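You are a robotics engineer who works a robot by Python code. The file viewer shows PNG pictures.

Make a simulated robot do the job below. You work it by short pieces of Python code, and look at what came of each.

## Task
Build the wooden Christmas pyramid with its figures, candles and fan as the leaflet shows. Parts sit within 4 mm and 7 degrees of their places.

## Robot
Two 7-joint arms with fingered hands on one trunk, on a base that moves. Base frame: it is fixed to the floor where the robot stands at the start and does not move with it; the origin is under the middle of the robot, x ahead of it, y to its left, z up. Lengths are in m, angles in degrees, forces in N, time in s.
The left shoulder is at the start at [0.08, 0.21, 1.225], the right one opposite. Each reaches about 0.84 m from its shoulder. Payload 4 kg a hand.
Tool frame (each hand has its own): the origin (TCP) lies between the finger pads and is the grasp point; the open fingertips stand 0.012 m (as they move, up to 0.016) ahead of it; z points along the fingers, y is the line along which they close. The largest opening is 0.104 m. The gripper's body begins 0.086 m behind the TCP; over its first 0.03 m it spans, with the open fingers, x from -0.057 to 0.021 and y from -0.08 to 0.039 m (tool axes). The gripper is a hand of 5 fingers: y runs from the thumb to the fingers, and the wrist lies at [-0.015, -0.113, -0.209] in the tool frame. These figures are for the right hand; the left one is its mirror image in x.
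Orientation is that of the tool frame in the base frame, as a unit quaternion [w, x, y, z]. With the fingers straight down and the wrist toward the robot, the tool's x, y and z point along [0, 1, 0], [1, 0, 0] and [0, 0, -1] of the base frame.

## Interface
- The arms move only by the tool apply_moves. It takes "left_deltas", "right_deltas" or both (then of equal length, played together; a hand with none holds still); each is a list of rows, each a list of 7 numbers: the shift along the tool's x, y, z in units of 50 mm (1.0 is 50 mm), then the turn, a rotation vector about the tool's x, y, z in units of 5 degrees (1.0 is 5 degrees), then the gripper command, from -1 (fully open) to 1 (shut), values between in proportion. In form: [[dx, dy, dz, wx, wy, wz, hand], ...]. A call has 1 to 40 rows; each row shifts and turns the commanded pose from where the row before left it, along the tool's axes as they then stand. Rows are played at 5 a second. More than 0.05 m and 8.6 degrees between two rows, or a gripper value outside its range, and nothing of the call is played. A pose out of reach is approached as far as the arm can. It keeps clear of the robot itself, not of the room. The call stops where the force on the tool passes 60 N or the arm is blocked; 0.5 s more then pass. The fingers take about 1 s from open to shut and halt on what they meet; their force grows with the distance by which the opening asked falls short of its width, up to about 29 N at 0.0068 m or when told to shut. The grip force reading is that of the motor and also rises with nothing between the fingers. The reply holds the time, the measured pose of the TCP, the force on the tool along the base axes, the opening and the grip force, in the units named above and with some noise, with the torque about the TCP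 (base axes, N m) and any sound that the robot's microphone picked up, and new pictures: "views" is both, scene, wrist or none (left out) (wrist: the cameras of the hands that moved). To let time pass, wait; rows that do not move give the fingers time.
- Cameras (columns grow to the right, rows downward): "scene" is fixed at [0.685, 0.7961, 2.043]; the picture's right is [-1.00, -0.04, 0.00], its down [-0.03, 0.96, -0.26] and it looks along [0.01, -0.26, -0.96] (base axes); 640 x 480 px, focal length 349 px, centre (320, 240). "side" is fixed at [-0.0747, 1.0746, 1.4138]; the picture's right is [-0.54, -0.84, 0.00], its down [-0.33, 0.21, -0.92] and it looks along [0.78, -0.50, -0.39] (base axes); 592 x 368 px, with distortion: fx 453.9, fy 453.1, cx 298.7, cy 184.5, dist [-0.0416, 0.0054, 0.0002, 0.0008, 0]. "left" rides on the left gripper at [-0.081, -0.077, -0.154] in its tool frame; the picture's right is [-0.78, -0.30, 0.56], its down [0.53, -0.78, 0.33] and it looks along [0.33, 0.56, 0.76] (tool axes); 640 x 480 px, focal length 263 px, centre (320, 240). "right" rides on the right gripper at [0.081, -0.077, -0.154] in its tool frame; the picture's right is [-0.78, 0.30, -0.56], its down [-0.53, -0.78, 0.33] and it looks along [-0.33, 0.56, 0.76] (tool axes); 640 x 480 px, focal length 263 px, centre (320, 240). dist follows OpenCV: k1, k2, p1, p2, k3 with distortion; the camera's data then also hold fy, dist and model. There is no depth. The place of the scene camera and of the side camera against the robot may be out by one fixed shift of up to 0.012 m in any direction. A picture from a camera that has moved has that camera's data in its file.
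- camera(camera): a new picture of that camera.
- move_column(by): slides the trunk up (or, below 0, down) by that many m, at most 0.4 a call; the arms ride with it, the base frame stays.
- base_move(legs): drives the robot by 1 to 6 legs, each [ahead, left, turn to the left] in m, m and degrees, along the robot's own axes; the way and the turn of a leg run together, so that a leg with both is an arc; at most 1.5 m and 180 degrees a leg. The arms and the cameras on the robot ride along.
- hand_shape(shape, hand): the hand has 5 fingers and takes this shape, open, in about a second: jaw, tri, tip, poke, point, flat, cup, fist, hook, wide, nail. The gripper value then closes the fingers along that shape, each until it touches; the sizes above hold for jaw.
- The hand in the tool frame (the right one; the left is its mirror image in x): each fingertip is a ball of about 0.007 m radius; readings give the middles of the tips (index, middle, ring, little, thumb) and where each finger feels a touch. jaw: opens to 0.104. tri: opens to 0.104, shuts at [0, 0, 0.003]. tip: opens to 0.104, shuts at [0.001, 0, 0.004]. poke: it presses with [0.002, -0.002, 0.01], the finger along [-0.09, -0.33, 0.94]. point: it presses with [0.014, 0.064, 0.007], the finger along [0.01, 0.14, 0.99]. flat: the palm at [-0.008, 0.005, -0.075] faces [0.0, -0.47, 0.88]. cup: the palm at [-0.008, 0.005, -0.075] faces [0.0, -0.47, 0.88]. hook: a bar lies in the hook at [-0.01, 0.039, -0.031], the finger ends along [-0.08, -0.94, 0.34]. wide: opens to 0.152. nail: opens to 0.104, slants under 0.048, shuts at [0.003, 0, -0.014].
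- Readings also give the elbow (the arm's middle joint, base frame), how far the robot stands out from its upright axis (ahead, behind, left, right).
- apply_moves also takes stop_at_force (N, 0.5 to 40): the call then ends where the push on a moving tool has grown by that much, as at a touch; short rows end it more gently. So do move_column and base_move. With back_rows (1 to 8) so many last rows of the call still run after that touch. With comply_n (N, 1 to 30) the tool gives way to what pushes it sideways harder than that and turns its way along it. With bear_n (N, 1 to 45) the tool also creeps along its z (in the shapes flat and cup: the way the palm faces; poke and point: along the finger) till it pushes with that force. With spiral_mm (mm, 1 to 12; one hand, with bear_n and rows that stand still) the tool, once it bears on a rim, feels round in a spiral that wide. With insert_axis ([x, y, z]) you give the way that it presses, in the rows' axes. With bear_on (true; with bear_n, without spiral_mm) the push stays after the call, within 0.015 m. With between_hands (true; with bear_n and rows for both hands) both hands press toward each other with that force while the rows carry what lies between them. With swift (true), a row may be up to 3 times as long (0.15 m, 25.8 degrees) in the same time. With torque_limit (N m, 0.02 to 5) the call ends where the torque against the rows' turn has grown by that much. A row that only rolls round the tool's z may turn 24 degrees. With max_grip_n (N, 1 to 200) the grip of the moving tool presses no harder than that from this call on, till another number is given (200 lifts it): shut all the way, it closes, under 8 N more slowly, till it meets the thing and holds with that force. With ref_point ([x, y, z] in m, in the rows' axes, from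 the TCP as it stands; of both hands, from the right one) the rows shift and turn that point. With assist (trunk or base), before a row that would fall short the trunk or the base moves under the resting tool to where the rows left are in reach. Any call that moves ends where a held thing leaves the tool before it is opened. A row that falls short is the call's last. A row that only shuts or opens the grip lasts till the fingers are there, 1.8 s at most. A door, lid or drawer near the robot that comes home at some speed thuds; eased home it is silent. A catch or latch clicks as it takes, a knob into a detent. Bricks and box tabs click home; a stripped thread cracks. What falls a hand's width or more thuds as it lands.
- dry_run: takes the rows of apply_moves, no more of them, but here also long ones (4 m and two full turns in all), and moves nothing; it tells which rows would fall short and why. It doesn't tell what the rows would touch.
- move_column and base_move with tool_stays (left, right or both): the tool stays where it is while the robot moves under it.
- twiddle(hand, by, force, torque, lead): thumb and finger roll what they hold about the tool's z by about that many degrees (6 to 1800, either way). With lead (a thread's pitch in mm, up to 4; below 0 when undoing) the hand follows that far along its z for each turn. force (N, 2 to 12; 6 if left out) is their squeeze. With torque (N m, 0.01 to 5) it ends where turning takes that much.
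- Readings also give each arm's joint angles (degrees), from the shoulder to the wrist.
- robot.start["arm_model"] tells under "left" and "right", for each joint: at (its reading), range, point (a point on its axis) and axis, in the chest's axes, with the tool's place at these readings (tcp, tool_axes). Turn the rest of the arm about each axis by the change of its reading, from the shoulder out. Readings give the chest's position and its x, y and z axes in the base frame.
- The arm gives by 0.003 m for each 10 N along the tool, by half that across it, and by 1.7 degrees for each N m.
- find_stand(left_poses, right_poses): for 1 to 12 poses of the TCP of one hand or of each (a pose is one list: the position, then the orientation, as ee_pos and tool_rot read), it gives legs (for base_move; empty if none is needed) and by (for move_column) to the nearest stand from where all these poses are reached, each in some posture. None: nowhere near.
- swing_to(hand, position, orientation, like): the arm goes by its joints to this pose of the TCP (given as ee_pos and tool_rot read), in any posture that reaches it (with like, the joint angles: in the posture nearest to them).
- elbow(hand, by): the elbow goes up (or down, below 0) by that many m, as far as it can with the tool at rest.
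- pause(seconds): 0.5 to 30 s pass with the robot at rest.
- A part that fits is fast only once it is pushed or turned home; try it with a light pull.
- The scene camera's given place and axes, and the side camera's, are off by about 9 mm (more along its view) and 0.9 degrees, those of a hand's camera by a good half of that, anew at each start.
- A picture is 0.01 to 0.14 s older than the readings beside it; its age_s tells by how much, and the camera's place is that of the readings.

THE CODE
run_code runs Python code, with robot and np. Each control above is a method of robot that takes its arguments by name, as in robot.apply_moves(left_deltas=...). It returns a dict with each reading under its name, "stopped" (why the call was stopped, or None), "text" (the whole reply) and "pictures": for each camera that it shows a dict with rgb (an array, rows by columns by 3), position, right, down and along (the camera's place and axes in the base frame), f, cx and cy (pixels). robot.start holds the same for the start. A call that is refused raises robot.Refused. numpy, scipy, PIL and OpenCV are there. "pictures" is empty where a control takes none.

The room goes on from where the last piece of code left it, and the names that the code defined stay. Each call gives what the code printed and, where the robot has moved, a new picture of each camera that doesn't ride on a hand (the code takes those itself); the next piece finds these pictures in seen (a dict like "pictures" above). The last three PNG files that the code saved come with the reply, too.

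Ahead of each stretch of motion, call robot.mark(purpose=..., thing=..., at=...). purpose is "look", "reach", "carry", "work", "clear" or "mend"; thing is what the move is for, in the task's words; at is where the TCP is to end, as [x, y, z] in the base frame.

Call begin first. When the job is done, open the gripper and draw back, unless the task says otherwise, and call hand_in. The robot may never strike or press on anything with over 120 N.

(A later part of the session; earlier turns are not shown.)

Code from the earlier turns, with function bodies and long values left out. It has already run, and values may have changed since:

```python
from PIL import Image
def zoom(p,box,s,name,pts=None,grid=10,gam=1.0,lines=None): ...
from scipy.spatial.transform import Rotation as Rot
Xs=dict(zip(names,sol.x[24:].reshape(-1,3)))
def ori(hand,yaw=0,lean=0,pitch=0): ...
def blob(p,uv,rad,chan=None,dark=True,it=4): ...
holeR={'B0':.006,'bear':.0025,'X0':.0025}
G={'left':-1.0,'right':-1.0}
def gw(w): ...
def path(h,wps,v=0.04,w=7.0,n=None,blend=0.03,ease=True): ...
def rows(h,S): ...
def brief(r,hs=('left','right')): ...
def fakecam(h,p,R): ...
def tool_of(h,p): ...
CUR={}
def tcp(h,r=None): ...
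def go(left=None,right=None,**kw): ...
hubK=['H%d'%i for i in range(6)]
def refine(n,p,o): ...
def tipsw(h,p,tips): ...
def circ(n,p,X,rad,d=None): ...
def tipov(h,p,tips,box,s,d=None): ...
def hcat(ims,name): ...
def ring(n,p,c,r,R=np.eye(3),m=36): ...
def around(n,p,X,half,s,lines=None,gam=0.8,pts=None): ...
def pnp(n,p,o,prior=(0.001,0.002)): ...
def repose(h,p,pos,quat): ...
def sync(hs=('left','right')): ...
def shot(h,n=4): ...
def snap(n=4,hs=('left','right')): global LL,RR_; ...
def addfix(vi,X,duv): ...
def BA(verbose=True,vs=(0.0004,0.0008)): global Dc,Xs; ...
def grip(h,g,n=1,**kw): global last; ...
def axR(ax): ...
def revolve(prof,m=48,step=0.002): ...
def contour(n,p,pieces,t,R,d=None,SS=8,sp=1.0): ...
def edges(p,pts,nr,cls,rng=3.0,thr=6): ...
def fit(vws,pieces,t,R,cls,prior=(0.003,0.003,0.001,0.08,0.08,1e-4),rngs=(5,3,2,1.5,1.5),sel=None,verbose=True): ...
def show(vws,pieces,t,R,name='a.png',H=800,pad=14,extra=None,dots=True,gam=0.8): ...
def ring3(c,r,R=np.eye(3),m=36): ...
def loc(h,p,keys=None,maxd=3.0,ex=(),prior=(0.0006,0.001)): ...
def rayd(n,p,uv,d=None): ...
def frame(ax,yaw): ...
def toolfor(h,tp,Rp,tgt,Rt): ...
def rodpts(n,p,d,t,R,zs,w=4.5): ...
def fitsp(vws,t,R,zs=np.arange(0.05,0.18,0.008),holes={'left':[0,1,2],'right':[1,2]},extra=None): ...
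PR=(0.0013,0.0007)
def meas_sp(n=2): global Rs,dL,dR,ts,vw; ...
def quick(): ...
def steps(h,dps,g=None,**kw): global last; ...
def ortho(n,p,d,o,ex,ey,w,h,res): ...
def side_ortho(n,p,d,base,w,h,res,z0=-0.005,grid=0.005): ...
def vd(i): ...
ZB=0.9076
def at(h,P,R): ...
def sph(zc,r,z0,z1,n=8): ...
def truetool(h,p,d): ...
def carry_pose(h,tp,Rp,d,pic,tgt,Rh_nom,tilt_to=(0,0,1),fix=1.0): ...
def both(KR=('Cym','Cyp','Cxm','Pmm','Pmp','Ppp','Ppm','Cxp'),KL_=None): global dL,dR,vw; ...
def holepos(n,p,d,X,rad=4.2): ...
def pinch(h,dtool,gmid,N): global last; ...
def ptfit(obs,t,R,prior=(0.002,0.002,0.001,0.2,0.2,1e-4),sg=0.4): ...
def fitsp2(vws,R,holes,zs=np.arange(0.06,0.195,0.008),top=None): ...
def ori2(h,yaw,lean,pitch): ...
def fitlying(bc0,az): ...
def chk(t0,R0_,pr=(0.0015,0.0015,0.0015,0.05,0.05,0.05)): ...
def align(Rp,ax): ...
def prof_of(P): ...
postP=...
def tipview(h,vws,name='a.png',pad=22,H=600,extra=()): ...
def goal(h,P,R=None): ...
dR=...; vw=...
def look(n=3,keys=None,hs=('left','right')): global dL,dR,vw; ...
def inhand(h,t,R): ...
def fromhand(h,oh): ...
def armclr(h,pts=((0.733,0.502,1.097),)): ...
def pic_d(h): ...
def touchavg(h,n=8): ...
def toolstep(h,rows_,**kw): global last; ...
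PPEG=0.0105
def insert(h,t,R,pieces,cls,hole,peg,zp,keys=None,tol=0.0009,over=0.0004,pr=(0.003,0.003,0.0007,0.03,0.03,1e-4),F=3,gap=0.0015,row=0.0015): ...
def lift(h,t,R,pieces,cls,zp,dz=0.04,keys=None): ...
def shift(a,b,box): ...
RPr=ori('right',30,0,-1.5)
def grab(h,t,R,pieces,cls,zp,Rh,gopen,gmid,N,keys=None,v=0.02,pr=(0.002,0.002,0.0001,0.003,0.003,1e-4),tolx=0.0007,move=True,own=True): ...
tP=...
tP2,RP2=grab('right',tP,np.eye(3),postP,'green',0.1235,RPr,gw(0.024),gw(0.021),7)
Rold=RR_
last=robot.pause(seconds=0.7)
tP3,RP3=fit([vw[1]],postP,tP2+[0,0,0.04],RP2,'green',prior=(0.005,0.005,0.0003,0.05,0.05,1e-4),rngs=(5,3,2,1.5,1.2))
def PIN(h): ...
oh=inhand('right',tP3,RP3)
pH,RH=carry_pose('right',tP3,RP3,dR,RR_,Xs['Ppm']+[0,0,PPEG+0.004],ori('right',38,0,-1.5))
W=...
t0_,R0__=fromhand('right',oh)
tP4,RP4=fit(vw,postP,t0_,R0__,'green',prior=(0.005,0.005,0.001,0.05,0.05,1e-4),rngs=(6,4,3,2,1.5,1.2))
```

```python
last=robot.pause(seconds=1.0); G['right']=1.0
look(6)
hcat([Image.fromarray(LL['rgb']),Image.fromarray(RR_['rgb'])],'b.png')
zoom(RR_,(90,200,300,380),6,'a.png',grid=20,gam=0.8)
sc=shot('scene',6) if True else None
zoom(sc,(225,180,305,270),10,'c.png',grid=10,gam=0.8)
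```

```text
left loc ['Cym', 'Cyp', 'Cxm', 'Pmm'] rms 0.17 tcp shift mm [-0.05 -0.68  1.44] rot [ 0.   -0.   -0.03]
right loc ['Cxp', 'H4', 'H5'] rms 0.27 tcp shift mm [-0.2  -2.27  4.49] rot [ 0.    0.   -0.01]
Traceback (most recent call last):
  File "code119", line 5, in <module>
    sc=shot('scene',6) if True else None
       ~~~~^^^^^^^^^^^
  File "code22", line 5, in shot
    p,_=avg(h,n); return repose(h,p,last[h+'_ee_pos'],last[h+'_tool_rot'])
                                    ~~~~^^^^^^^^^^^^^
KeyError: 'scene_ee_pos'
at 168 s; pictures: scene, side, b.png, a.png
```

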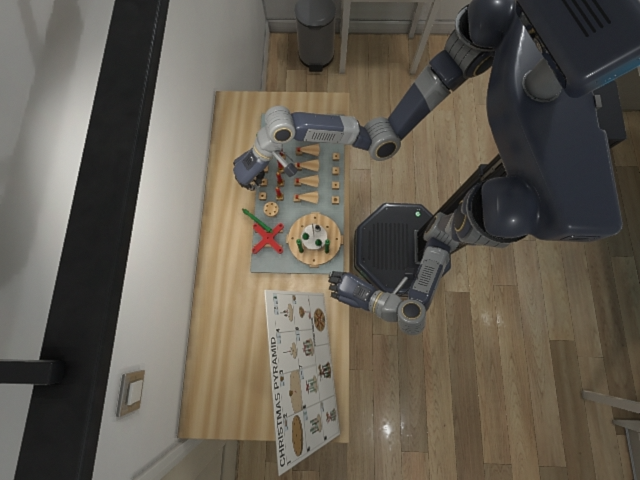

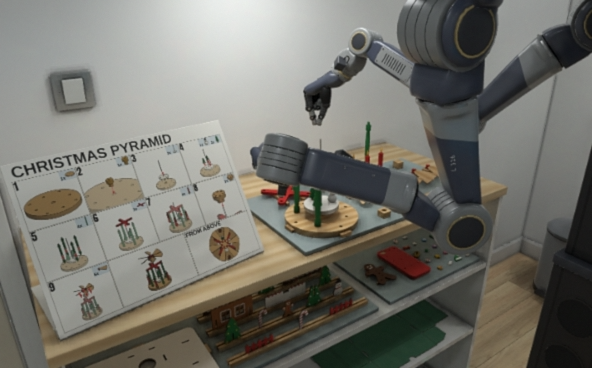

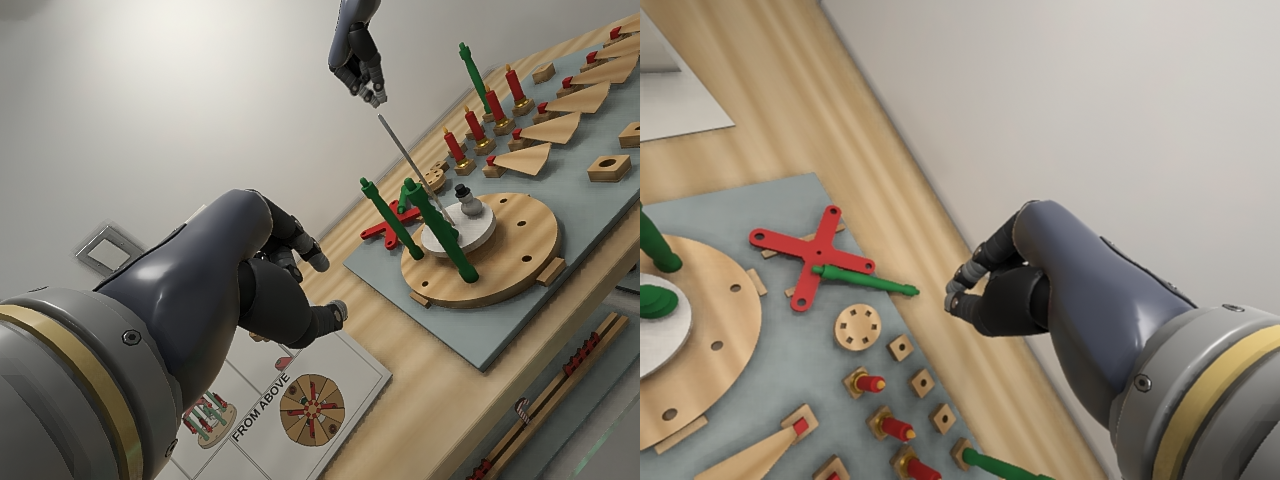

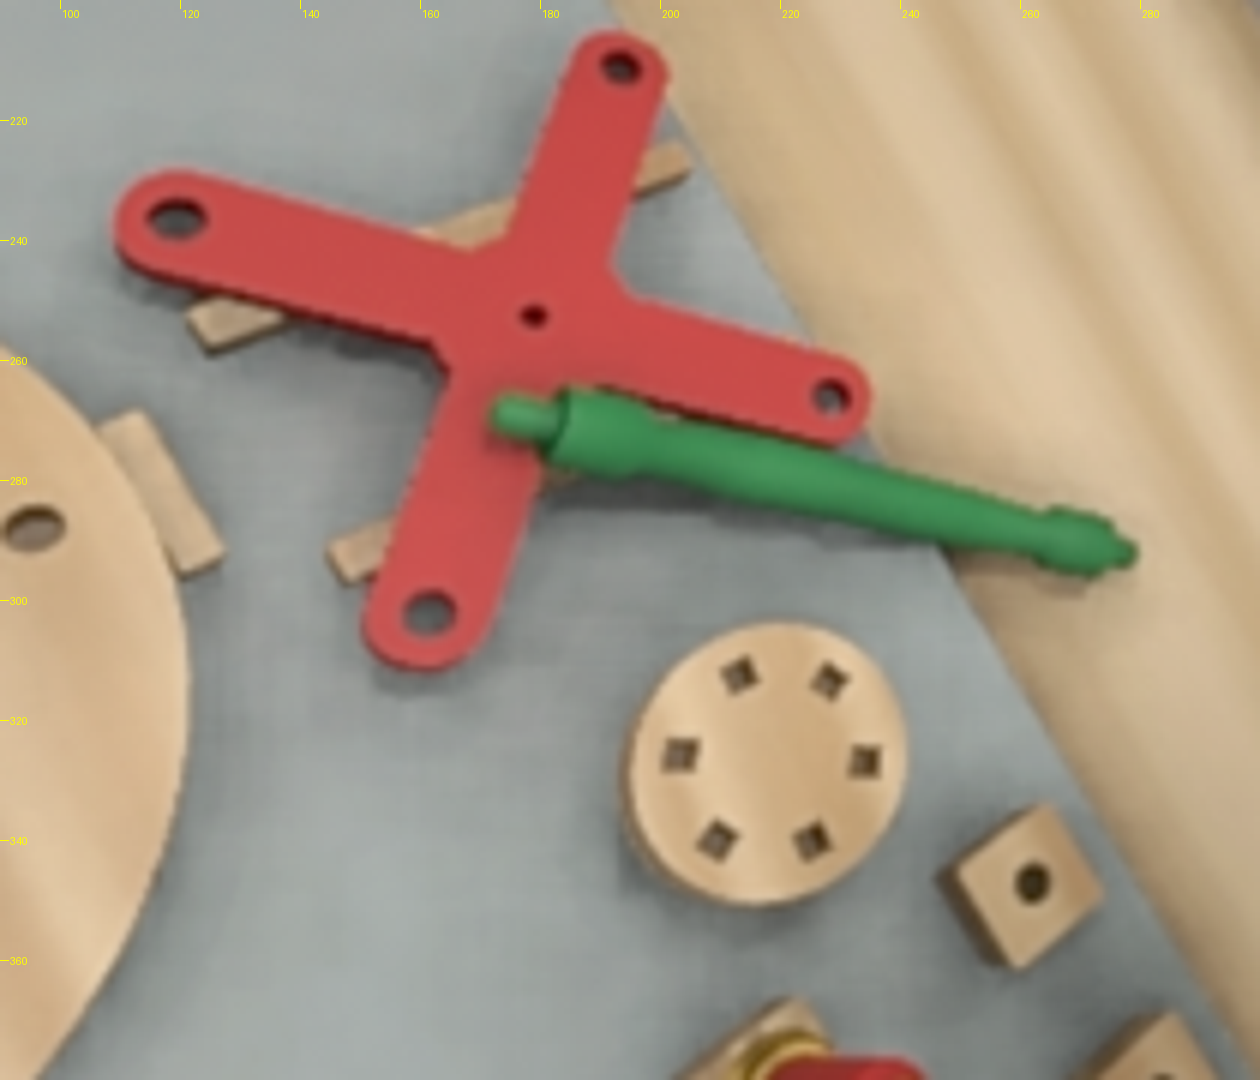

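```python
Xs['Hp2']=np.array([0.9202,0.2520,ZB]); holeR['Hp2']=0.004
KB=['Cym','Cyp','Cxp','Cxm','Ppm','Pmm','Hsn','Ht1','Ht2','Hp4','Hp3','Hp2']
dR=loc('right',RR_,keys=KB,prior=PR,maxd=4); dL=loc('left',LL,keys=KB,prior=PR,maxd=4); vw=[('left',LL,dL),('right',RR_,dR)]
def onz(n,p,d,uv,z):
    c,v=rayd(n,p,uv,d); return c+v*(z-c[2])/v[2]
print('cross')
for k,uv,rad in [('Xmp',(119.5,236.3),6.5),('Xpp',(193.3,211),4.5),('Xpm',(228.3,266),4.5),('Xmm',(161.5,302),6),('X0',(179,252.5),3.5)]:
    b_=blob(RR_,np.array(uv),rad); print(k,b_,onz('right',RR_,dR,b_ if b_ is not None else uv,0.9092).round(4),Xs[k])
Hh=[]
for uv in [(213.3,312.3),(228.2,313.3),(234.2,326.8),(225.3,340),(209.5,340),(203.3,325.7)]:
    b_=blob(RR_,np.array(uv),4.5); X=onz('right',RR_,dR,b_,0.9215); Hh.append(X); print(X.round(4))
Hh=np.array(Hh); c=Hh.mean(0); print('hub',c,np.mean([Xs[k] for k in hubK],0),np.linalg.norm(Hh-c,axis=1),np.degrees(np.arctan2(*(Hh-c)[:,[1,0]].T))%60)
for uv,z in [((172,269),0.913),((279,292),0.884)]: print(onz('right',RR_,dR,uv,z))
```

```text
right loc ['Cxp', 'Ppm', 'Hp4', 'Hp3', 'Hp2'] rms 0.21 tcp shift mm [0.43 0.08 0.17] rot [-0.15 -0.01  0.22]
left loc ['Cym', 'Cyp', 'Cxm', 'Pmm'] rms 0.17 tcp shift mm [-0.05 -0.68  1.44] rot [ 0.   -0.   -0.03]
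cross
Xmp (np.float64(119.63940514382033), np.float64(235.98256212277744)) [0.8429 0.5479 0.9092] [0.8445 0.5479 0.9092]
Xpp (np.float64(193.64497332210055), np.float64(211.1495366470093)) [0.9275 0.5517 0.9092] [0.9292 0.55   0.9091]
Xpm (np.float64(228.90893864598027), np.float64(265.6145098730606)) [0.9323 0.4673 0.9092] [0.9305 0.4631 0.9091]
Xmm (np.float64(161.96480338442333), np.float64(301.6565711907899)) [0.8475 0.4632 0.9092] [0.8463 0.4637 0.9092]
X0 (np.float64(179.04034239068824), np.float64(252.70898681077816)) [0.8871 0.507  0.9092] [0.8876 0.5069 0.9092]
[0.884  0.4247 0.9215]
[0.8976 0.4148 0.9215]
[0.8959 0.3978 0.9215]
[0.8808 0.3908 0.9215]
[0.8667 0.4007 0.9215]
[0.8683 0.4176 0.9215]
hub [0.8822 0.4077 0.9215] [0.8826 0.405  0.9215] [0.017  0.017  0.017  0.017  0.0171 0.0171] [23.9354 24.6434 24.0308 25.0672 24.2532 24.7083]
[0.8709 0.4913 0.913 ]
[0.9903 0.4014 0.884 ]
at 168 s; pictures: none, as the robot has not moved
```

```python
half=[(0,0.0065),(0.020,0.00645),(0.046,0.00525),(0.051,0.0075),(0.065,0.0075),(0.065,0.0036),(0.0735,0.0036),(0.0757,0.0022)]
postC=revolve([(-z,r) for z,r in half[:0:-1]]+half,step=0.004)
A_=onz('right',RR_,dR,(172,269),0.9135); B_=onz('right',RR_,dR,(279,292),0.884); u=(A_-B_); print(np.linalg.norm(u)); u/=np.linalg.norm(u)
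tl,Rl=fit([vw[1]],postC,(A_+B_)/2,axR(u),'green',prior=(0.003,0.003,0.002,0.05,0.05,0.05),rngs=(3,2,1.5,1.2))
print(Rl[:,2],tl+Rl[:,2]*0.0757,tl+Rl[:,2]*0.058,tl-Rl[:,2]*0.065)
tl,Rl=fit(vw,postC,tl,Rl,'green',prior=(0.003,0.003,0.002,0.05,0.05,0.05),rngs=(3,2,1.5,1.2),sel=lambda n,Q,pts:(Q[:,2]>0.045) if n=='left' else np.ones(len(Q),bool))
print(Rl[:,2],tl+Rl[:,2]*0.0757,tl+Rl[:,2]*0.058,tl-Rl[:,2]*0.065)
show(vw,postC,tl,Rl,pad=14,H=700)
```

```text
0.15246641101611247
fit t [0.9305 0.4462 0.8988] tilt(deg x,y) [-44.45  34.34] yaw 37.98 sd [0.64 0.27 1.83] [1.59 1.28 0.46] n [195] bias [0.37]
[-0.7759  0.5993  0.1973] [0.8718 0.4915 0.9137] [0.8855 0.4809 0.9102] [0.981  0.4072 0.886 ]
fit t [0.9294 0.4457 0.902 ] tilt(deg x,y) [-44.53  33.79] yaw 37.03 sd [0.25 0.15 0.57] [1.55 1.19 0.43] n [23, 192] bias [-0.1   0.36]
[-0.7773  0.5898  0.2191] [0.8706 0.4903 0.9186] [0.8843 0.4799 0.9147] [0.9799 0.4074 0.8877]
at 168 s; pictures: a.png
```

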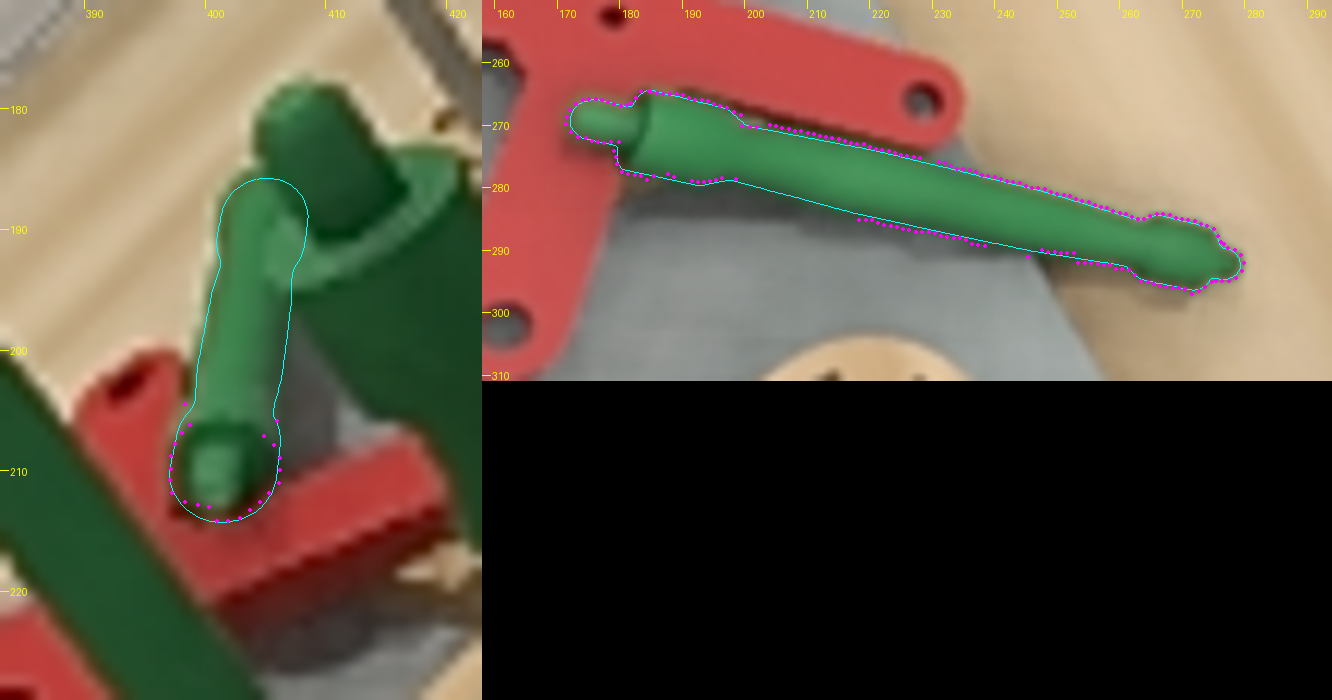

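```python
VL0=('right',RR_,dR); VL0L=('left',LL,dL)
# simple clearance model
def handpts(h,w=0.02):
    a=w/2+0.007
    C=[((0.001,a,0.004),(0.003,a+0.010,-0.013),0.008,0.009),((0.003,a+0.010,-0.013),(0.006,a+0.024,-0.035),0.009,0.010),((0.006,a+0.024,-0.035),(0.011,0.045,-0.08),0.010,0.013),
       ((0,-a,0.003),(0,-a-0.015,-0.018),0.008,0.011),((0,-a-0.015,-0.018),(0.002,-0.048,-0.05),0.011,0.016),((0.002,-0.048,-0.05),(0.002,-0.045,-0.095),0.016,0.021)]
    for x,z in [(-0.010,-0.060),(-0.026,-0.066),(-0.040,-0.070)]:
        C+=[((x,-0.002,z),(x,0.01,z+0.018),0.008,0.009),((x,0.01,z+0.018),(x-0.003,0.034,z+0.016),0.009,0.010),((x-0.003,0.034,z+0.016),(x-0.006,0.042,z-0.025),0.010,0.011)]
    for x in (0.004,-0.018,-0.04): C+=[((x,0.03,-0.095),(x,-0.05,-0.125),0.018,0.019),((x*0.7-0.004,-0.04,-0.125),(-0.015,-0.08,-0.17),0.02,0.036)]
    C+=[((-0.015,-0.08,-0.17),(-0.015,-0.113,-0.209),0.04,0.047),((0.081,-0.077,-0.154),(0.088,-0.09,-0.17),0.026,0.026),((0.085,-0.09,-0.17),(0.01,-0.1,-0.19),0.012,0.012)]
    P=[];Rr=[]
    for p0,p1,r0,r1 in C:
        n=max(2,int(np.linalg.norm(np.subtract(p1,p0))/0.005)+1)
        for s in np.linspace(0,1,n): P.append(np.array(p0)*(1-s)+np.array(p1)*s); Rr.append(r0*(1-s)+r1*s)
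    P=np.array(P); 
    if h=='left': P[:,0]*=-1
    return P,np.array(Rr)
OB={}
def vcap(xy,z0,z1,r): return (np.r_[xy[:2],z0],np.r_[xy[:2],z1-r*0.5],r)
OB['rod']=vcap((0.732,0.502),0.93,1.097,0.003)
for k in ['Ppp','Pmp']: OB[k]=vcap(Xs[k],0.9075,1.048,0.0075)
OB['post1']=vcap(Xs['post1'],0.9075,1.048,0.0075)
for i in (1,2,3,4): OB['cand%d'%i]=vcap(Xs['cand%d'%i],0.9075,0.986,0.007)
OB['treeA']=vcap((0.757,0.507),0.94,0.988,0.010); OB['treeB']=vcap((0.7156,0.5255),0.94,0.988,0.010); OB['snow']=vcap((0.7205,0.4785),0.94,0.979,0.010)
OB['leaflet']=(np.array([0.695,0.682,0.883]),np.array([0.842,0.705,1.145]),0.004)
def segd(P,a,b):
    u=np.clip((P-a)@(b-a)/((b-a)@(b-a)),0,1); return np.linalg.norm(P-a-u[:,None]*(b-a),axis=1)
def clr(h,S,w=0.02,extra=None,skip=(),show_=0.03):
    P,Rr=handpts(h,w)
    if extra is not None: P=np.vstack([P,extra[0]]); Rr=np.r_[Rr,extra[1]]
    best={}; zmin=9
    for i,s in enumerate(S):
        Q=s[0]+P@s[1].T; zmin=min(zmin,(Q[:,2]-Rr).min())
        for k,(a,b,r) in OB.items():
            if k in skip: continue
            d=segd(Q,a,b)-Rr-r; j=d.argmin()
            if k not in best or d[j]<best[k][0]: best[k]=(d[j],i,P[j].round(3).tolist())
    print('zmin %.4f;'%zmin,'; '.join('%s %.3f (row %d at %s)'%(k,*v) for k,v in sorted(best.items(),key=lambda x:x[1][0]) if v[0]<show_))
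ul=Rl[:,2]; yawl=np.degrees(np.arctan2(-ul[0],ul[1])); print(yawl,np.degrees(np.arcsin(ul[2])))
SP=-0.012
RK=ori('right',yawl,-20,0); PK=tl+ul*SP; pK=at('right',PK,RK); print(PK,RK.T@ul)
W=[(pK+[-0.004,-0.004,0.09],ori('right',48,-15),gw(0.021)),(pK+[0,0,0.035],RK,gw(0.021)),(pK,RK,gw(0.021))]
S=go(right=W,dry=True,v=0.03); clr('right',S['right'],show_=0.06)
```

```text
52.8084054874346 12.658867665909733
[0.9387 0.4386 0.8993] [ 0.8419 -0.     -0.5396]
8 rows; every row is in reach
right fingertips at the last pose, as now bent (base frame): [[0.94, 0.443, 0.898], [0.928, 0.442, 0.955], [0.937, 0.433, 0.967], [0.943, 0.427, 0.977], [0.936, 0.433, 0.9]]
zmin 0.8899; rod 0.034 (row 6 at [0.088, -0.09, -0.17]); treeA 0.034 (row 7 at [0.081, -0.077, -0.154]); cand4 0.044 (row 5 at [0.002, -0.048, -0.05]); snow 0.045 (row 7 at [0.088, -0.09, -0.17]); Ppp 0.058 (row 6 at [0.081, -0.077, -0.154])
at 168 s; pictures: scene, side
```

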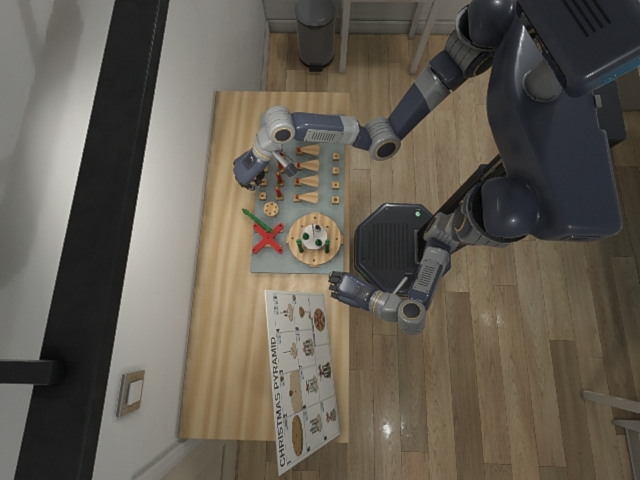

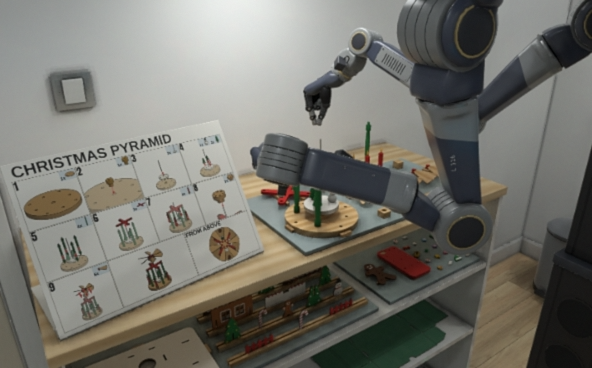

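```python
for k,X in zip(['H3','H2','H1','H0','H5','H4'],Hh): Xs[k]=X
for k,uv in [('Xmp',(119.64,235.98)),('Xpp',(193.64,211.15)),('Xpm',(228.91,265.61)),('Xmm',(161.96,301.66)),('X0',(179.04,252.71))]: Xs[k]=onz(*VL0,uv,0.9092)
robot.mark(purpose='mend',thing='fallen post',at=list(map(float,pK)))
r=go(right=W[:2],v=0.03)
KC=KB+hubK+['X0','Xmp','Xpp','Xpm','Xmm']
look(5,KC); armclr('right',pts=((0.733,0.502,1.097),(0.859,0.354,0.986),(0.859,0.303,0.986)))
VL1=('right',RR_,dR)
tl,Rl=fit([VL0,VL1],postC,tl,Rl,'green',prior=(0.003,0.003,0.003,0.05,0.05,0.05),rngs=(4,3,2,1.5,1.2)); print(Rl[:,2],tl+Rl[:,2]*SP)
show([VL0,VL1],postC,tl,Rl,pad=14,H=700)
hcat([Image.fromarray(LL['rgb']),Image.fromarray(RR_['rgb'])],'b.png')
```

```text
right t 169.5 p [0.9384 0.4401 0.9363] F [-0.1, 0.0, 0.8] T [-0.03, -0.02, 0.01] w 0.0215 gf 0.1 q [-31  50  11  35  -5 -43 -37]
  > right joints allow a turn about the tool's z of: [70.0, -30.0]
left loc ['Cym', 'Cyp', 'Cxm', 'Pmm', 'H0', 'H1', 'H4'] rms 0.23 tcp shift mm [-0.27 -0.47  1.62] rot [-0.    0.    0.02]
right loc ['Hp4', 'H0', 'H1', 'H2', 'H3', 'H4', 'H5', 'X0', 'Xmp', 'Xpp'] rms 0.18 tcp shift mm [-0.36 -0.9  -0.46] rot [-0.06  0.01  0.08]
right elbow [0.5467 0.2592 1.1496] wrist [0.824 0.385 1.138] dist to [0.733 0.502 1.097] 0.15 u 0.89
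right elbow [0.5467 0.2592 1.1496] wrist [0.824 0.385 1.138] dist to [0.859 0.354 0.986] 0.159 u 1.00
right elbow [0.5467 0.2592 1.1496] wrist [0.824 0.385 1.138] dist to [0.859 0.303 0.986] 0.176 u 1.00
fit t [0.9289 0.4456 0.9037] tilt(deg x,y) [-44.53  33.94] yaw 37.23 sd [0.21 0.12 0.31] [1.16 0.9  0.34] n [195, 187] bias [0.24 0.43]
[-0.7773  0.5924  0.2119] [0.9382 0.4385 0.9012]
at 169 s; pictures: scene, side, a.png, b.png
```

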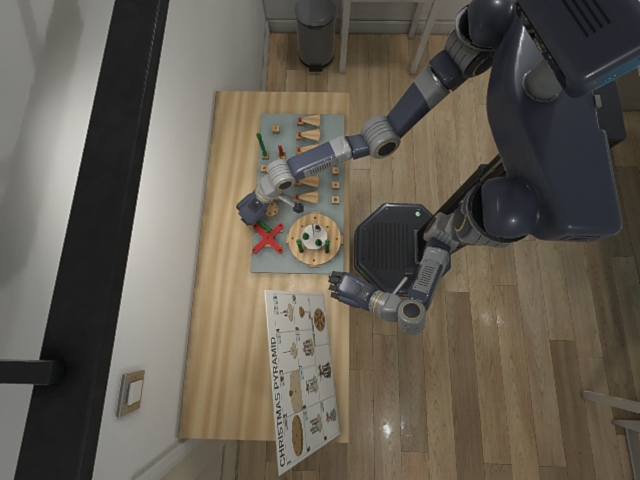

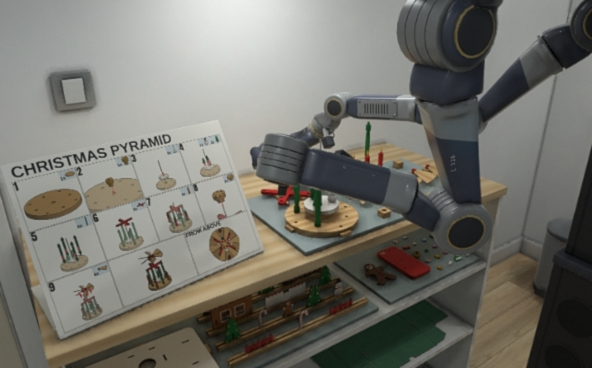

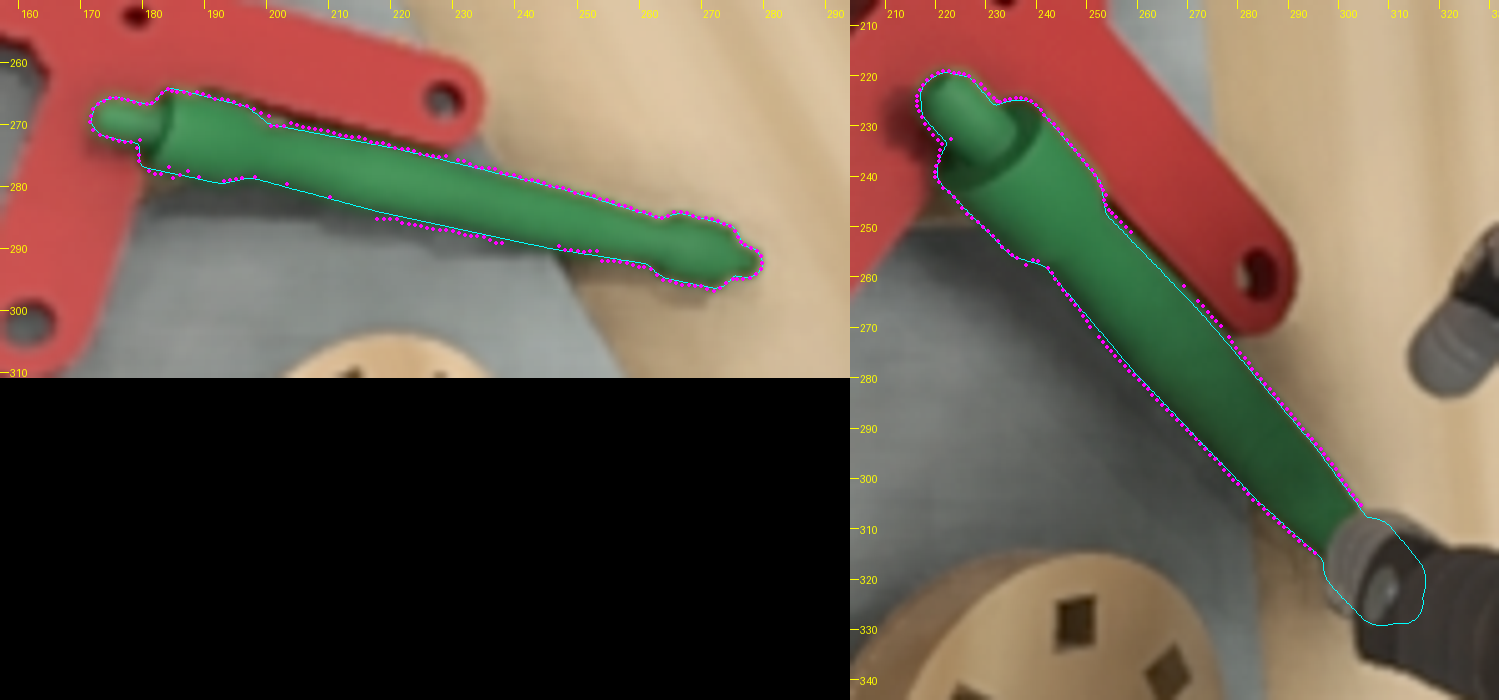

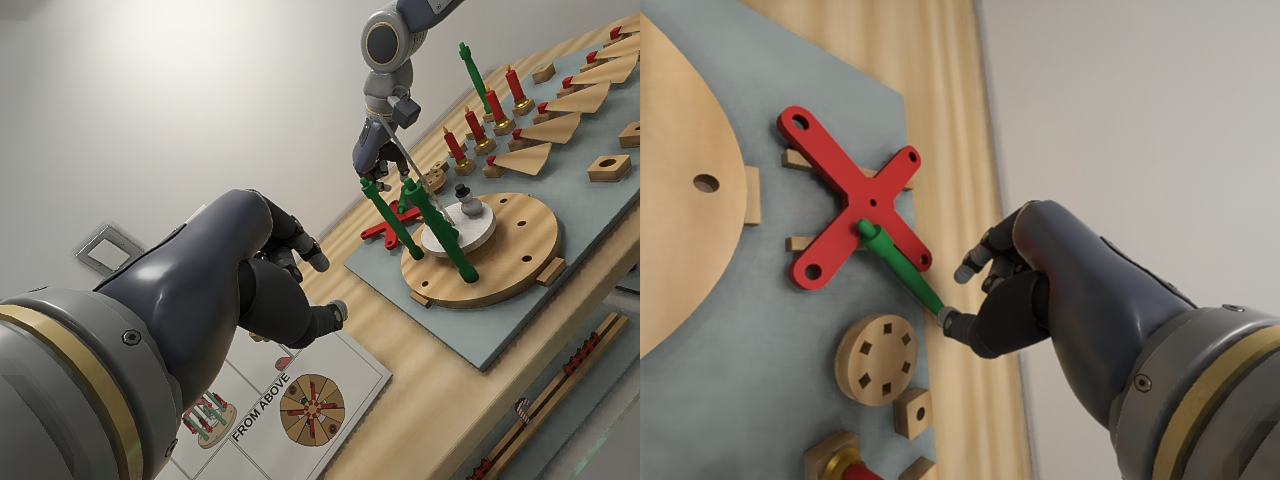

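```python
half=[(0,0.0068),(0.012,0.00675),(0.024,0.0065),(0.035,0.006),(0.046,0.00525),(0.051,0.0075),(0.065,0.0075),(0.065,0.0036),(0.0735,0.0036),(0.0757,0.0022)]
postC=revolve([(-z,r) for z,r in half[:0:-1]]+half,step=0.004)
tl,Rl=fit([VL0,VL1],postC,tl,Rl,'green',prior=(0.003,0.003,0.003,0.05,0.05,0.05),rngs=(2,1.5,1.2))
ul=Rl[:,2]; PK=tl+ul*SP
pg,Rg=goal('right',PK+[0,0,0.002],RK); d=pg-CUR['right'][0]; print(d)
r=steps('right',[d*0.25]*3+[d*0.13,d*0.07,d*0.05],stop_at_force=3); print(r['stopped'])
look(5,KC); VL2=('right',RR_,dR)
tl2,Rl2=fit([VL0,VL1,VL2],postC,tl,Rl,'green',prior=(0.003,0.003,0.003,0.05,0.05,0.05),rngs=(2,1.5,1.2))
def offs(h,t,R,s):
    pt,Rt=truetool(h,*pic_d(h)); a=Rt.T@R[:,2]; o=Rt.T@(t-pt)-PIN(h); sa=-o@a; q=o+sa*a; pe=np.cross([0,1,0],a); pe/=np.linalg.norm(pe)
    print('axis in tool',a.round(3),'pinch at s=%.1f mm'%(sa*1000),'y %.2f'%(q[1]*1000),'perp %.2f'%(q@pe*1000),'perp dir',pe.round(2)); return q,pe,a,sa
q,pe,a,sa=offs('right',tl2,Rl2,SP)
show([VL2],postC,tl2,Rl2,pad=25,H=800,dots=False)
```

```text
fit t [0.9286 0.4457 0.9041] tilt(deg x,y) [-44.53  33.94] yaw 37.17 sd [0.2  0.11 0.3 ] [1.12 0.86 0.33] n [196, 202] bias [0.17 0.19]
[-0.0013  0.0003 -0.0297]
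right t 171.3 p [0.9369 0.44   0.9078] F [-0.5, 0.4, 0.3] T [-0.01, -0.01, -0.02] w 0.0215 gf 0.0 q [-31  50  11  29  -5 -37 -36]
  > right joints allow a turn about the tool's z of: [60.0, -20.0]
None
left loc ['Cym', 'Cyp', 'Cxm', 'Pmm', 'H0', 'H1', 'H4'] rms 0.24 tcp shift mm [-0.31 -0.4   1.64] rot [-0.   -0.    0.02]
right loc ['Cxp', 'Hp4', 'H0', 'H1', 'H2', 'H3', 'H4', 'H5', 'X0', 'Xmp', 'Xpp'] rms 0.18 tcp shift mm [-0.08 -0.04 -1.05] rot [ 0.07 -0.03  0.18]
fit t [0.9289 0.4457 0.9035] tilt(deg x,y) [-44.54  33.92] yaw 37.33 sd [0.15 0.09 0.2 ] [0.91 0.68 0.26] n [196, 202, 218] bias [0.16 0.24 0.3 ]
axis in tool [ 0.846  0.003 -0.533] pinch at s=-10.9 mm y -0.20 perp -3.01 perp dir [-0.53  0.   -0.85]
at 171 s; pictures: scene, side, a.png
```

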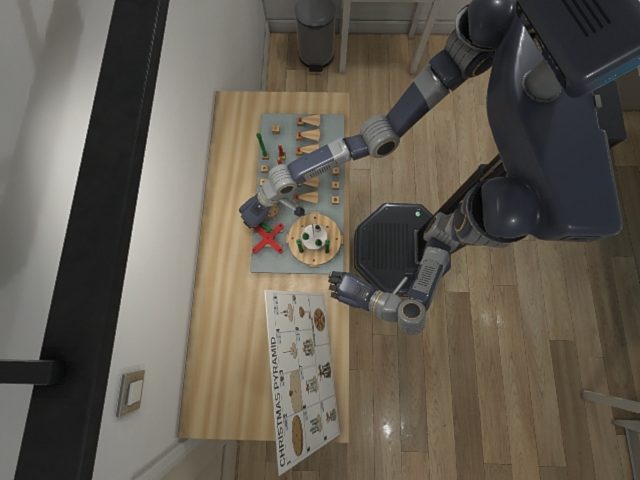

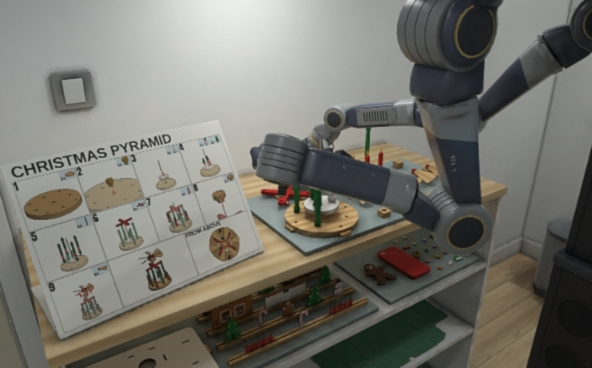

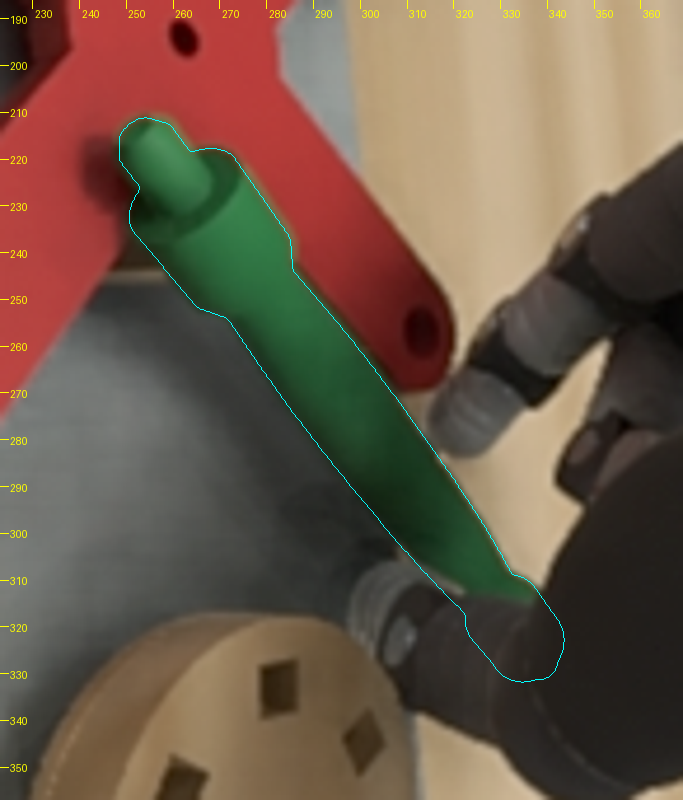

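```python
def PIN(h): return np.array([-0.0005,0.0,0.0042]) if h=='right' else np.array([0.0003,0.0,0.003])
q,pe,a,sa=offs('right',tl2,Rl2,SP)
r=steps('right',[[0,0,-0.001],[0,0,-0.0008]],stop_at_force=3)
look(5,KC); VL3=('right',RR_,dR)
tl3,Rl3=fit([VL0,VL1,VL2,VL3],postC,tl2,Rl2,'green',prior=(0.003,0.003,0.003,0.05,0.05,0.05),rngs=(2,1.5,1.2))
q,pe,a,sa=offs('right',tl3,Rl3,SP)
if abs(q@pe)<0.0006:
    r=grip('right',1.0,3,max_grip_n=7)
    look(5,KC)
    tl4,Rl4=fit([vw[1]],postC,tl3,Rl3,'green',prior=(0.001,0.001,0.0005,0.02,0.02,0.02),rngs=(2.5,1.5,1.2))
    offs('right',tl4,Rl4,SP); show([vw[1]],postC,tl4,Rl4,pad=25,H=800,dots=False)
```

```text
axis in tool [ 0.846  0.003 -0.533] pinch at s=-11.5 mm y -0.20 perp -2.00 perp dir [-0.53  0.   -0.85]
right t 172.0 p [0.937 0.439 0.906] F [0.4, -1.1, -0.5] T [-0.03, 0.02, 0.02] w 0.0215 gf 0.1 q [-30  50  11  28  -5 -37 -37]
  > right joints allow a turn about the tool's z of: [60.0, -20.0]
left loc ['Cym', 'Cyp', 'Cxm', 'Pmm', 'H0', 'H1', 'H4'] rms 0.22 tcp shift mm [-0.31 -0.51  1.66] rot [-0.   -0.    0.01]
right loc ['Cxp', 'Hp4', 'H0', 'H1', 'H2', 'H3', 'H4', 'H5', 'X0', 'Xmp', 'Xpp'] rms 0.18 tcp shift mm [ 0.07  0.2  -0.91] rot [ 0.06 -0.03  0.18]
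fit t [0.9289 0.4457 0.9035] tilt(deg x,y) [-44.56  33.89] yaw 37.14 sd [0.14 0.08 0.17] [0.78 0.59 0.23] n [195, 203, 217, 218] bias [0.17 0.24 0.3  0.28]
axis in tool [ 0.846  0.002 -0.533] pinch at s=-12.5 mm y 0.27 perp -0.53 perp dir [-0.53  0.   -0.85]
right t 173.3 p [0.9368 0.439  0.9059] F [0.6, 0.2, -0.1] T [-0.01, 0.0, 0.01] w 0.0136 gf 6.9 q [-30  50  11  28  -5 -37 -37]
  > left_mean force: [-0.11, -0.15, -0.11]
  > right_mean force: [-0.21, -0.03, 0.0]
  > right_touch: [[0.0011, 0.008, 0.004], -, -, -, [0.0002, -0.0084, 0.0021]]
  > right joints allow a turn about the tool's z of: [60.0, -20.0]
  tips [[0.0011, 0.012, 0.0039], [0.0004, -0.0128, 0.0026]]
left loc ['Cym', 'Cyp', 'Cxm', 'Pmm', 'H0', 'H1', 'H4'] rms 0.24 tcp shift mm [-0.35 -0.5   1.66] rot [-0.   -0.    0.02]
right loc ['Cxp', 'Hp4', 'H0', 'H1', 'H2', 'H3', 'H4', 'H5', 'X0', 'Xmp', 'Xpp'] rms 0.19 tcp shift mm [ 0.14  0.15 -0.99] rot [ 0.07 -0.03  0.19]
fit t [0.9282 0.4456 0.9033] tilt(deg x,y) [-45.07  33.07] yaw 37.63 sd [0.45 0.33 0.44] [0.85 0.67 0.46] n [198] bias [0.31]
axis in tool [ 0.842 -0.015 -0.539] pinch at s=-13.0 mm y 0.02 perp -0.68 perp dir [-0.54  0.   -0.84]
at 173 s; pictures: scene, side, a.png
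```

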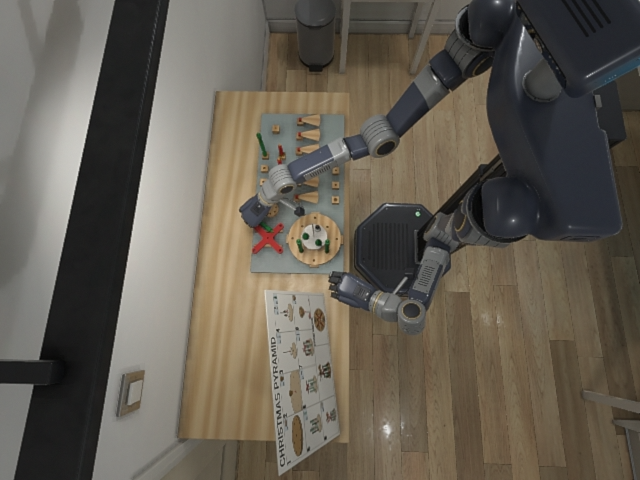

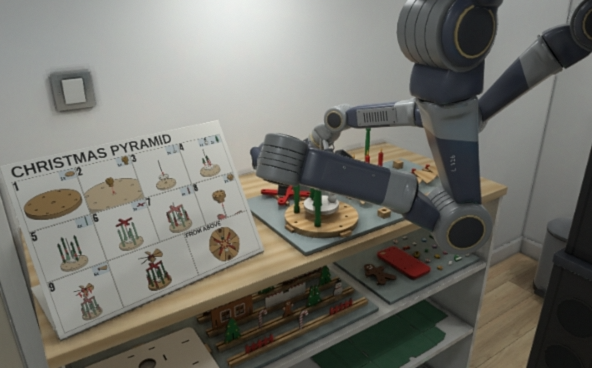

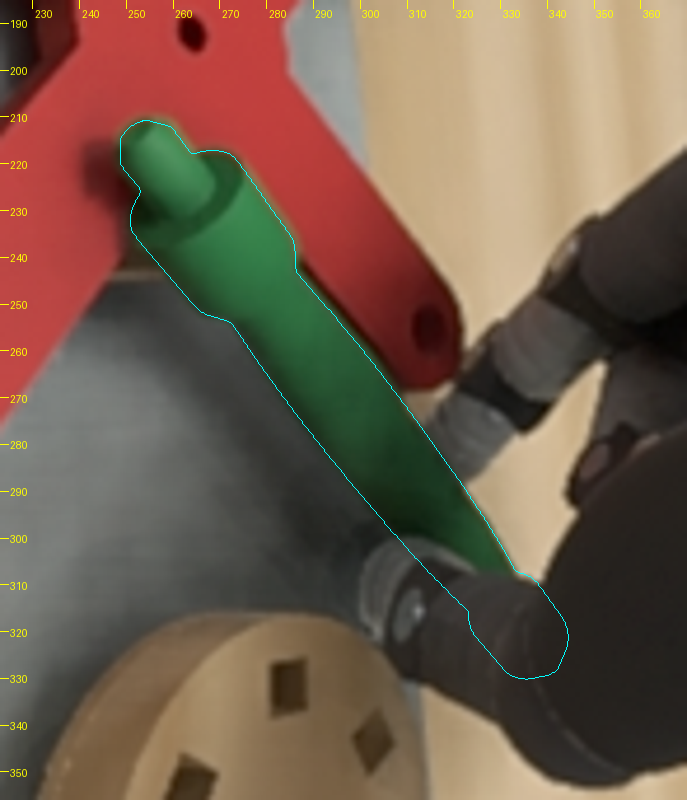

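```python
oh=inhand('right',tl4,Rl4); Rold=RR_
r=steps('right',[[0,0,0.002],[0,0,0.004],[0,0,0.005],[0,0,0.004]])
look(4,KC)
def fit_inhand(h,oh,pieces,cls,pr=(0.0007,0.0004,0.0007,0.05,0.05,0.05),rngs=(5,3,2,1.5,1.2)):
    t,R=fromhand(h,oh); return fit([v_ for v_ in vw if v_[0]==h],pieces,t,R,cls,prior=pr,rngs=rngs)
tl5,Rl5=fit_inhand('right',oh,postC,'green'); offs('right',tl5,Rl5,SP)
show([vw[1]],postC,tl5,Rl5,pad=25,H=800,dots=False)
print(np.array(last['right_fingertips'])[[0,4]])
```

```text
right t 174.6 p [0.9382 0.4403 0.9193] F [-0.3, 0.7, 0.2] T [0.01, 0.01, -0.01] w 0.0131 gf 7.0 q [-31  50  11  32  -5 -40 -37]
  > right_touch: [[0.0014, 0.0084, 0.0038], -, -, -, [0.0004, -0.0082, 0.0027]]
  > right joints allow a turn about the tool's z of: [60.0, -30.0]
left loc ['Cym', 'Cyp', 'Cxm', 'Pmm', 'H0', 'H1', 'H4'] rms 0.24 tcp shift mm [-0.28 -0.52  1.62] rot [-0.   -0.    0.02]
right loc ['Hp4', 'H0', 'H1', 'H2', 'H3', 'H4', 'H5', 'X0', 'Xmp', 'Xpp'] rms 0.19 tcp shift mm [-1.55 -0.58  0.8 ] rot [ 0.01 -0.01  0.02]
fit t [0.9274 0.4464 0.9186] tilt(deg x,y) [-45.39  32.79] yaw 39.25 sd [0.47 0.28 0.48] [1.26 0.94 0.49] n [196] bias [0.17]
axis in tool [ 0.846 -0.023 -0.533] pinch at s=-13.5 mm y 0.03 perp -0.57 perp dir [-0.53  0.   -0.85]
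[[ 0.0011  0.012   0.0039]
 [ 0.0003 -0.0124  0.0032]]
at 175 s; pictures: scene, side, a.png
```

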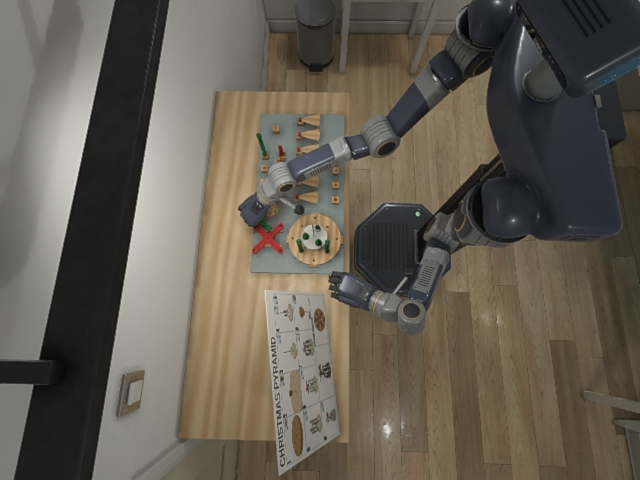

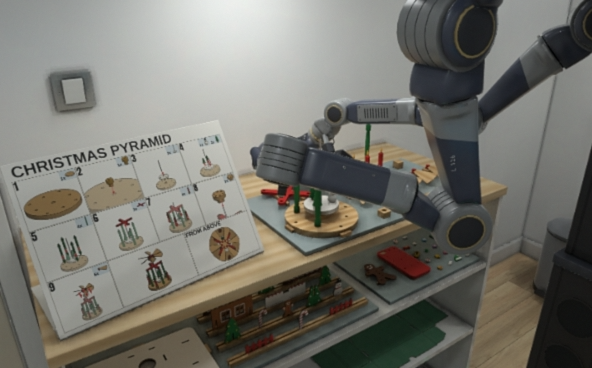

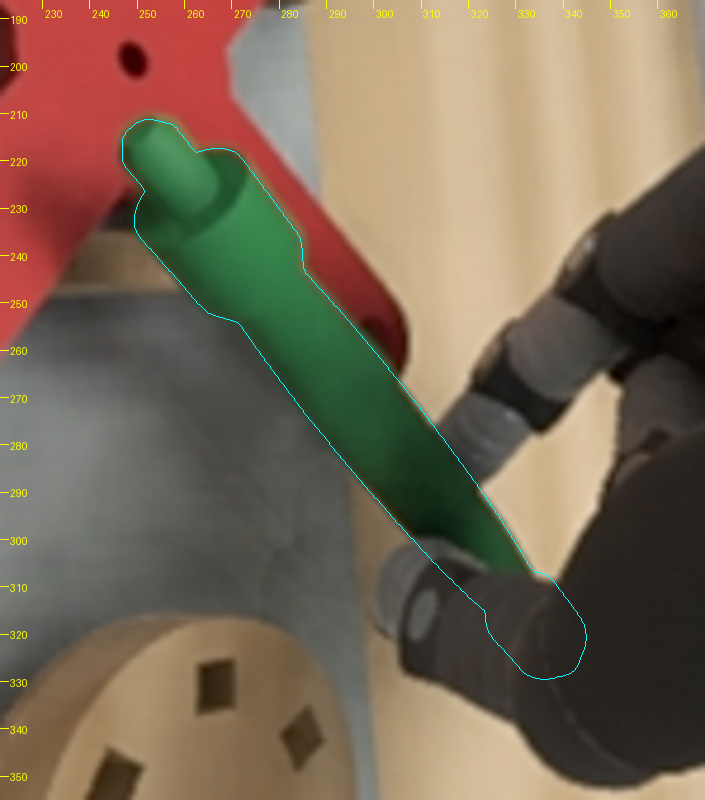

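```python
oh=inhand('right',tl5,Rl5)
foot=tl5-Rl5[:,2]*0.065
pH,RH=carry_pose('right',foot,Rl5,dR,RR_,Xs['Ppm']+[0,0,PPEG+0.005],ori('right',-5,57.5)); print(pH,Rot.from_matrix(ori('right',-5,57.5).T@RH).as_rotvec(degrees=True))
ex=(oh[0]+np.linspace(-0.072,0.072,30)[:,None]*oh[1][:,2],np.full(30,0.007))
W=[((0.93,0.44,0.965),ori('right',45,-5),1.0),((0.905,0.445,1.005),ori('right',25,28),1.0),((0.85,0.45,1.022),ori('right',3,53),1.0),((0.795,0.452,1.0),RH,1.0),(pH+[0.005,-0.003,0.008],RH,1.0),(pH,RH,1.0)]
S=go(right=W,dry=True,v=0.015,w=4.5,blend=0.015); clr('right',S['right'],w=0.013,extra=ex,show_=0.05)
for s in S['right'][::2]: print(s[0].round(3),(s[0]+s[1]@ex[0][0]).round(3),(s[0]+s[1]@ex[0][-1]).round(3))
```

```text
[0.775  0.458  0.9763] [0.7163 0.2965 1.1243]
27 rows; every row is in reach
right fingertips at the last pose, as now bent (base frame): [[0.786, 0.46, 0.976], [0.767, 0.404, 1.001], [0.764, 0.389, 0.991], [0.761, 0.379, 0.983], [0.761, 0.461, 0.976]]
zmin 0.8992; cand4 0.014 (row 22 at [-0.044, 0.037, -0.069]); snow 0.022 (row 26 at [0.0, -0.026, -0.014]); treeA 0.028 (row 26 at [0.0, -0.014, 0.003]); rod 0.035 (row 0 at [0.088, -0.09, -0.17]); cand3 0.039 (row 23 at [-0.046, 0.042, -0.095])
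[0.937 0.44  0.925] [0.984 0.405 0.906] [0.872 0.489 0.941]
[0.933 0.44  0.949] [0.975 0.404 0.923] [0.874 0.491 0.976]
[0.928 0.44  0.968] [0.964 0.404 0.934] [0.876 0.492 1.006]
[0.922 0.442 0.977] [0.953 0.407 0.937] [0.877 0.493 1.025]
[0.916 0.443 0.987] [0.941 0.411 0.941] [0.879 0.491 1.043]
[0.911 0.444 0.996] [0.929 0.416 0.945] [0.882 0.489 1.06 ]
[0.903 0.445 1.005] [0.916 0.421 0.95 ] [0.883 0.484 1.075]
[0.89  0.446 1.01 ] [0.898 0.428 0.952] [0.875 0.479 1.085]
[0.875 0.448 1.014] [0.88  0.435 0.955] [0.865 0.473 1.093]
[0.86  0.449 1.019] [0.863 0.443 0.958] [0.855 0.466 1.1  ]
[0.841 0.45  1.018] [0.842 0.45  0.957] [0.839 0.46  1.1  ]
[0.813 0.451 1.007] [0.814 0.453 0.946] [0.813 0.457 1.09 ]
[0.788 0.453 0.993] [0.789 0.457 0.931] [0.789 0.457 1.075]
[0.775 0.458 0.976] [0.775 0.462 0.915] [0.775 0.462 1.059]
at 175 s; pictures: scene, side
```

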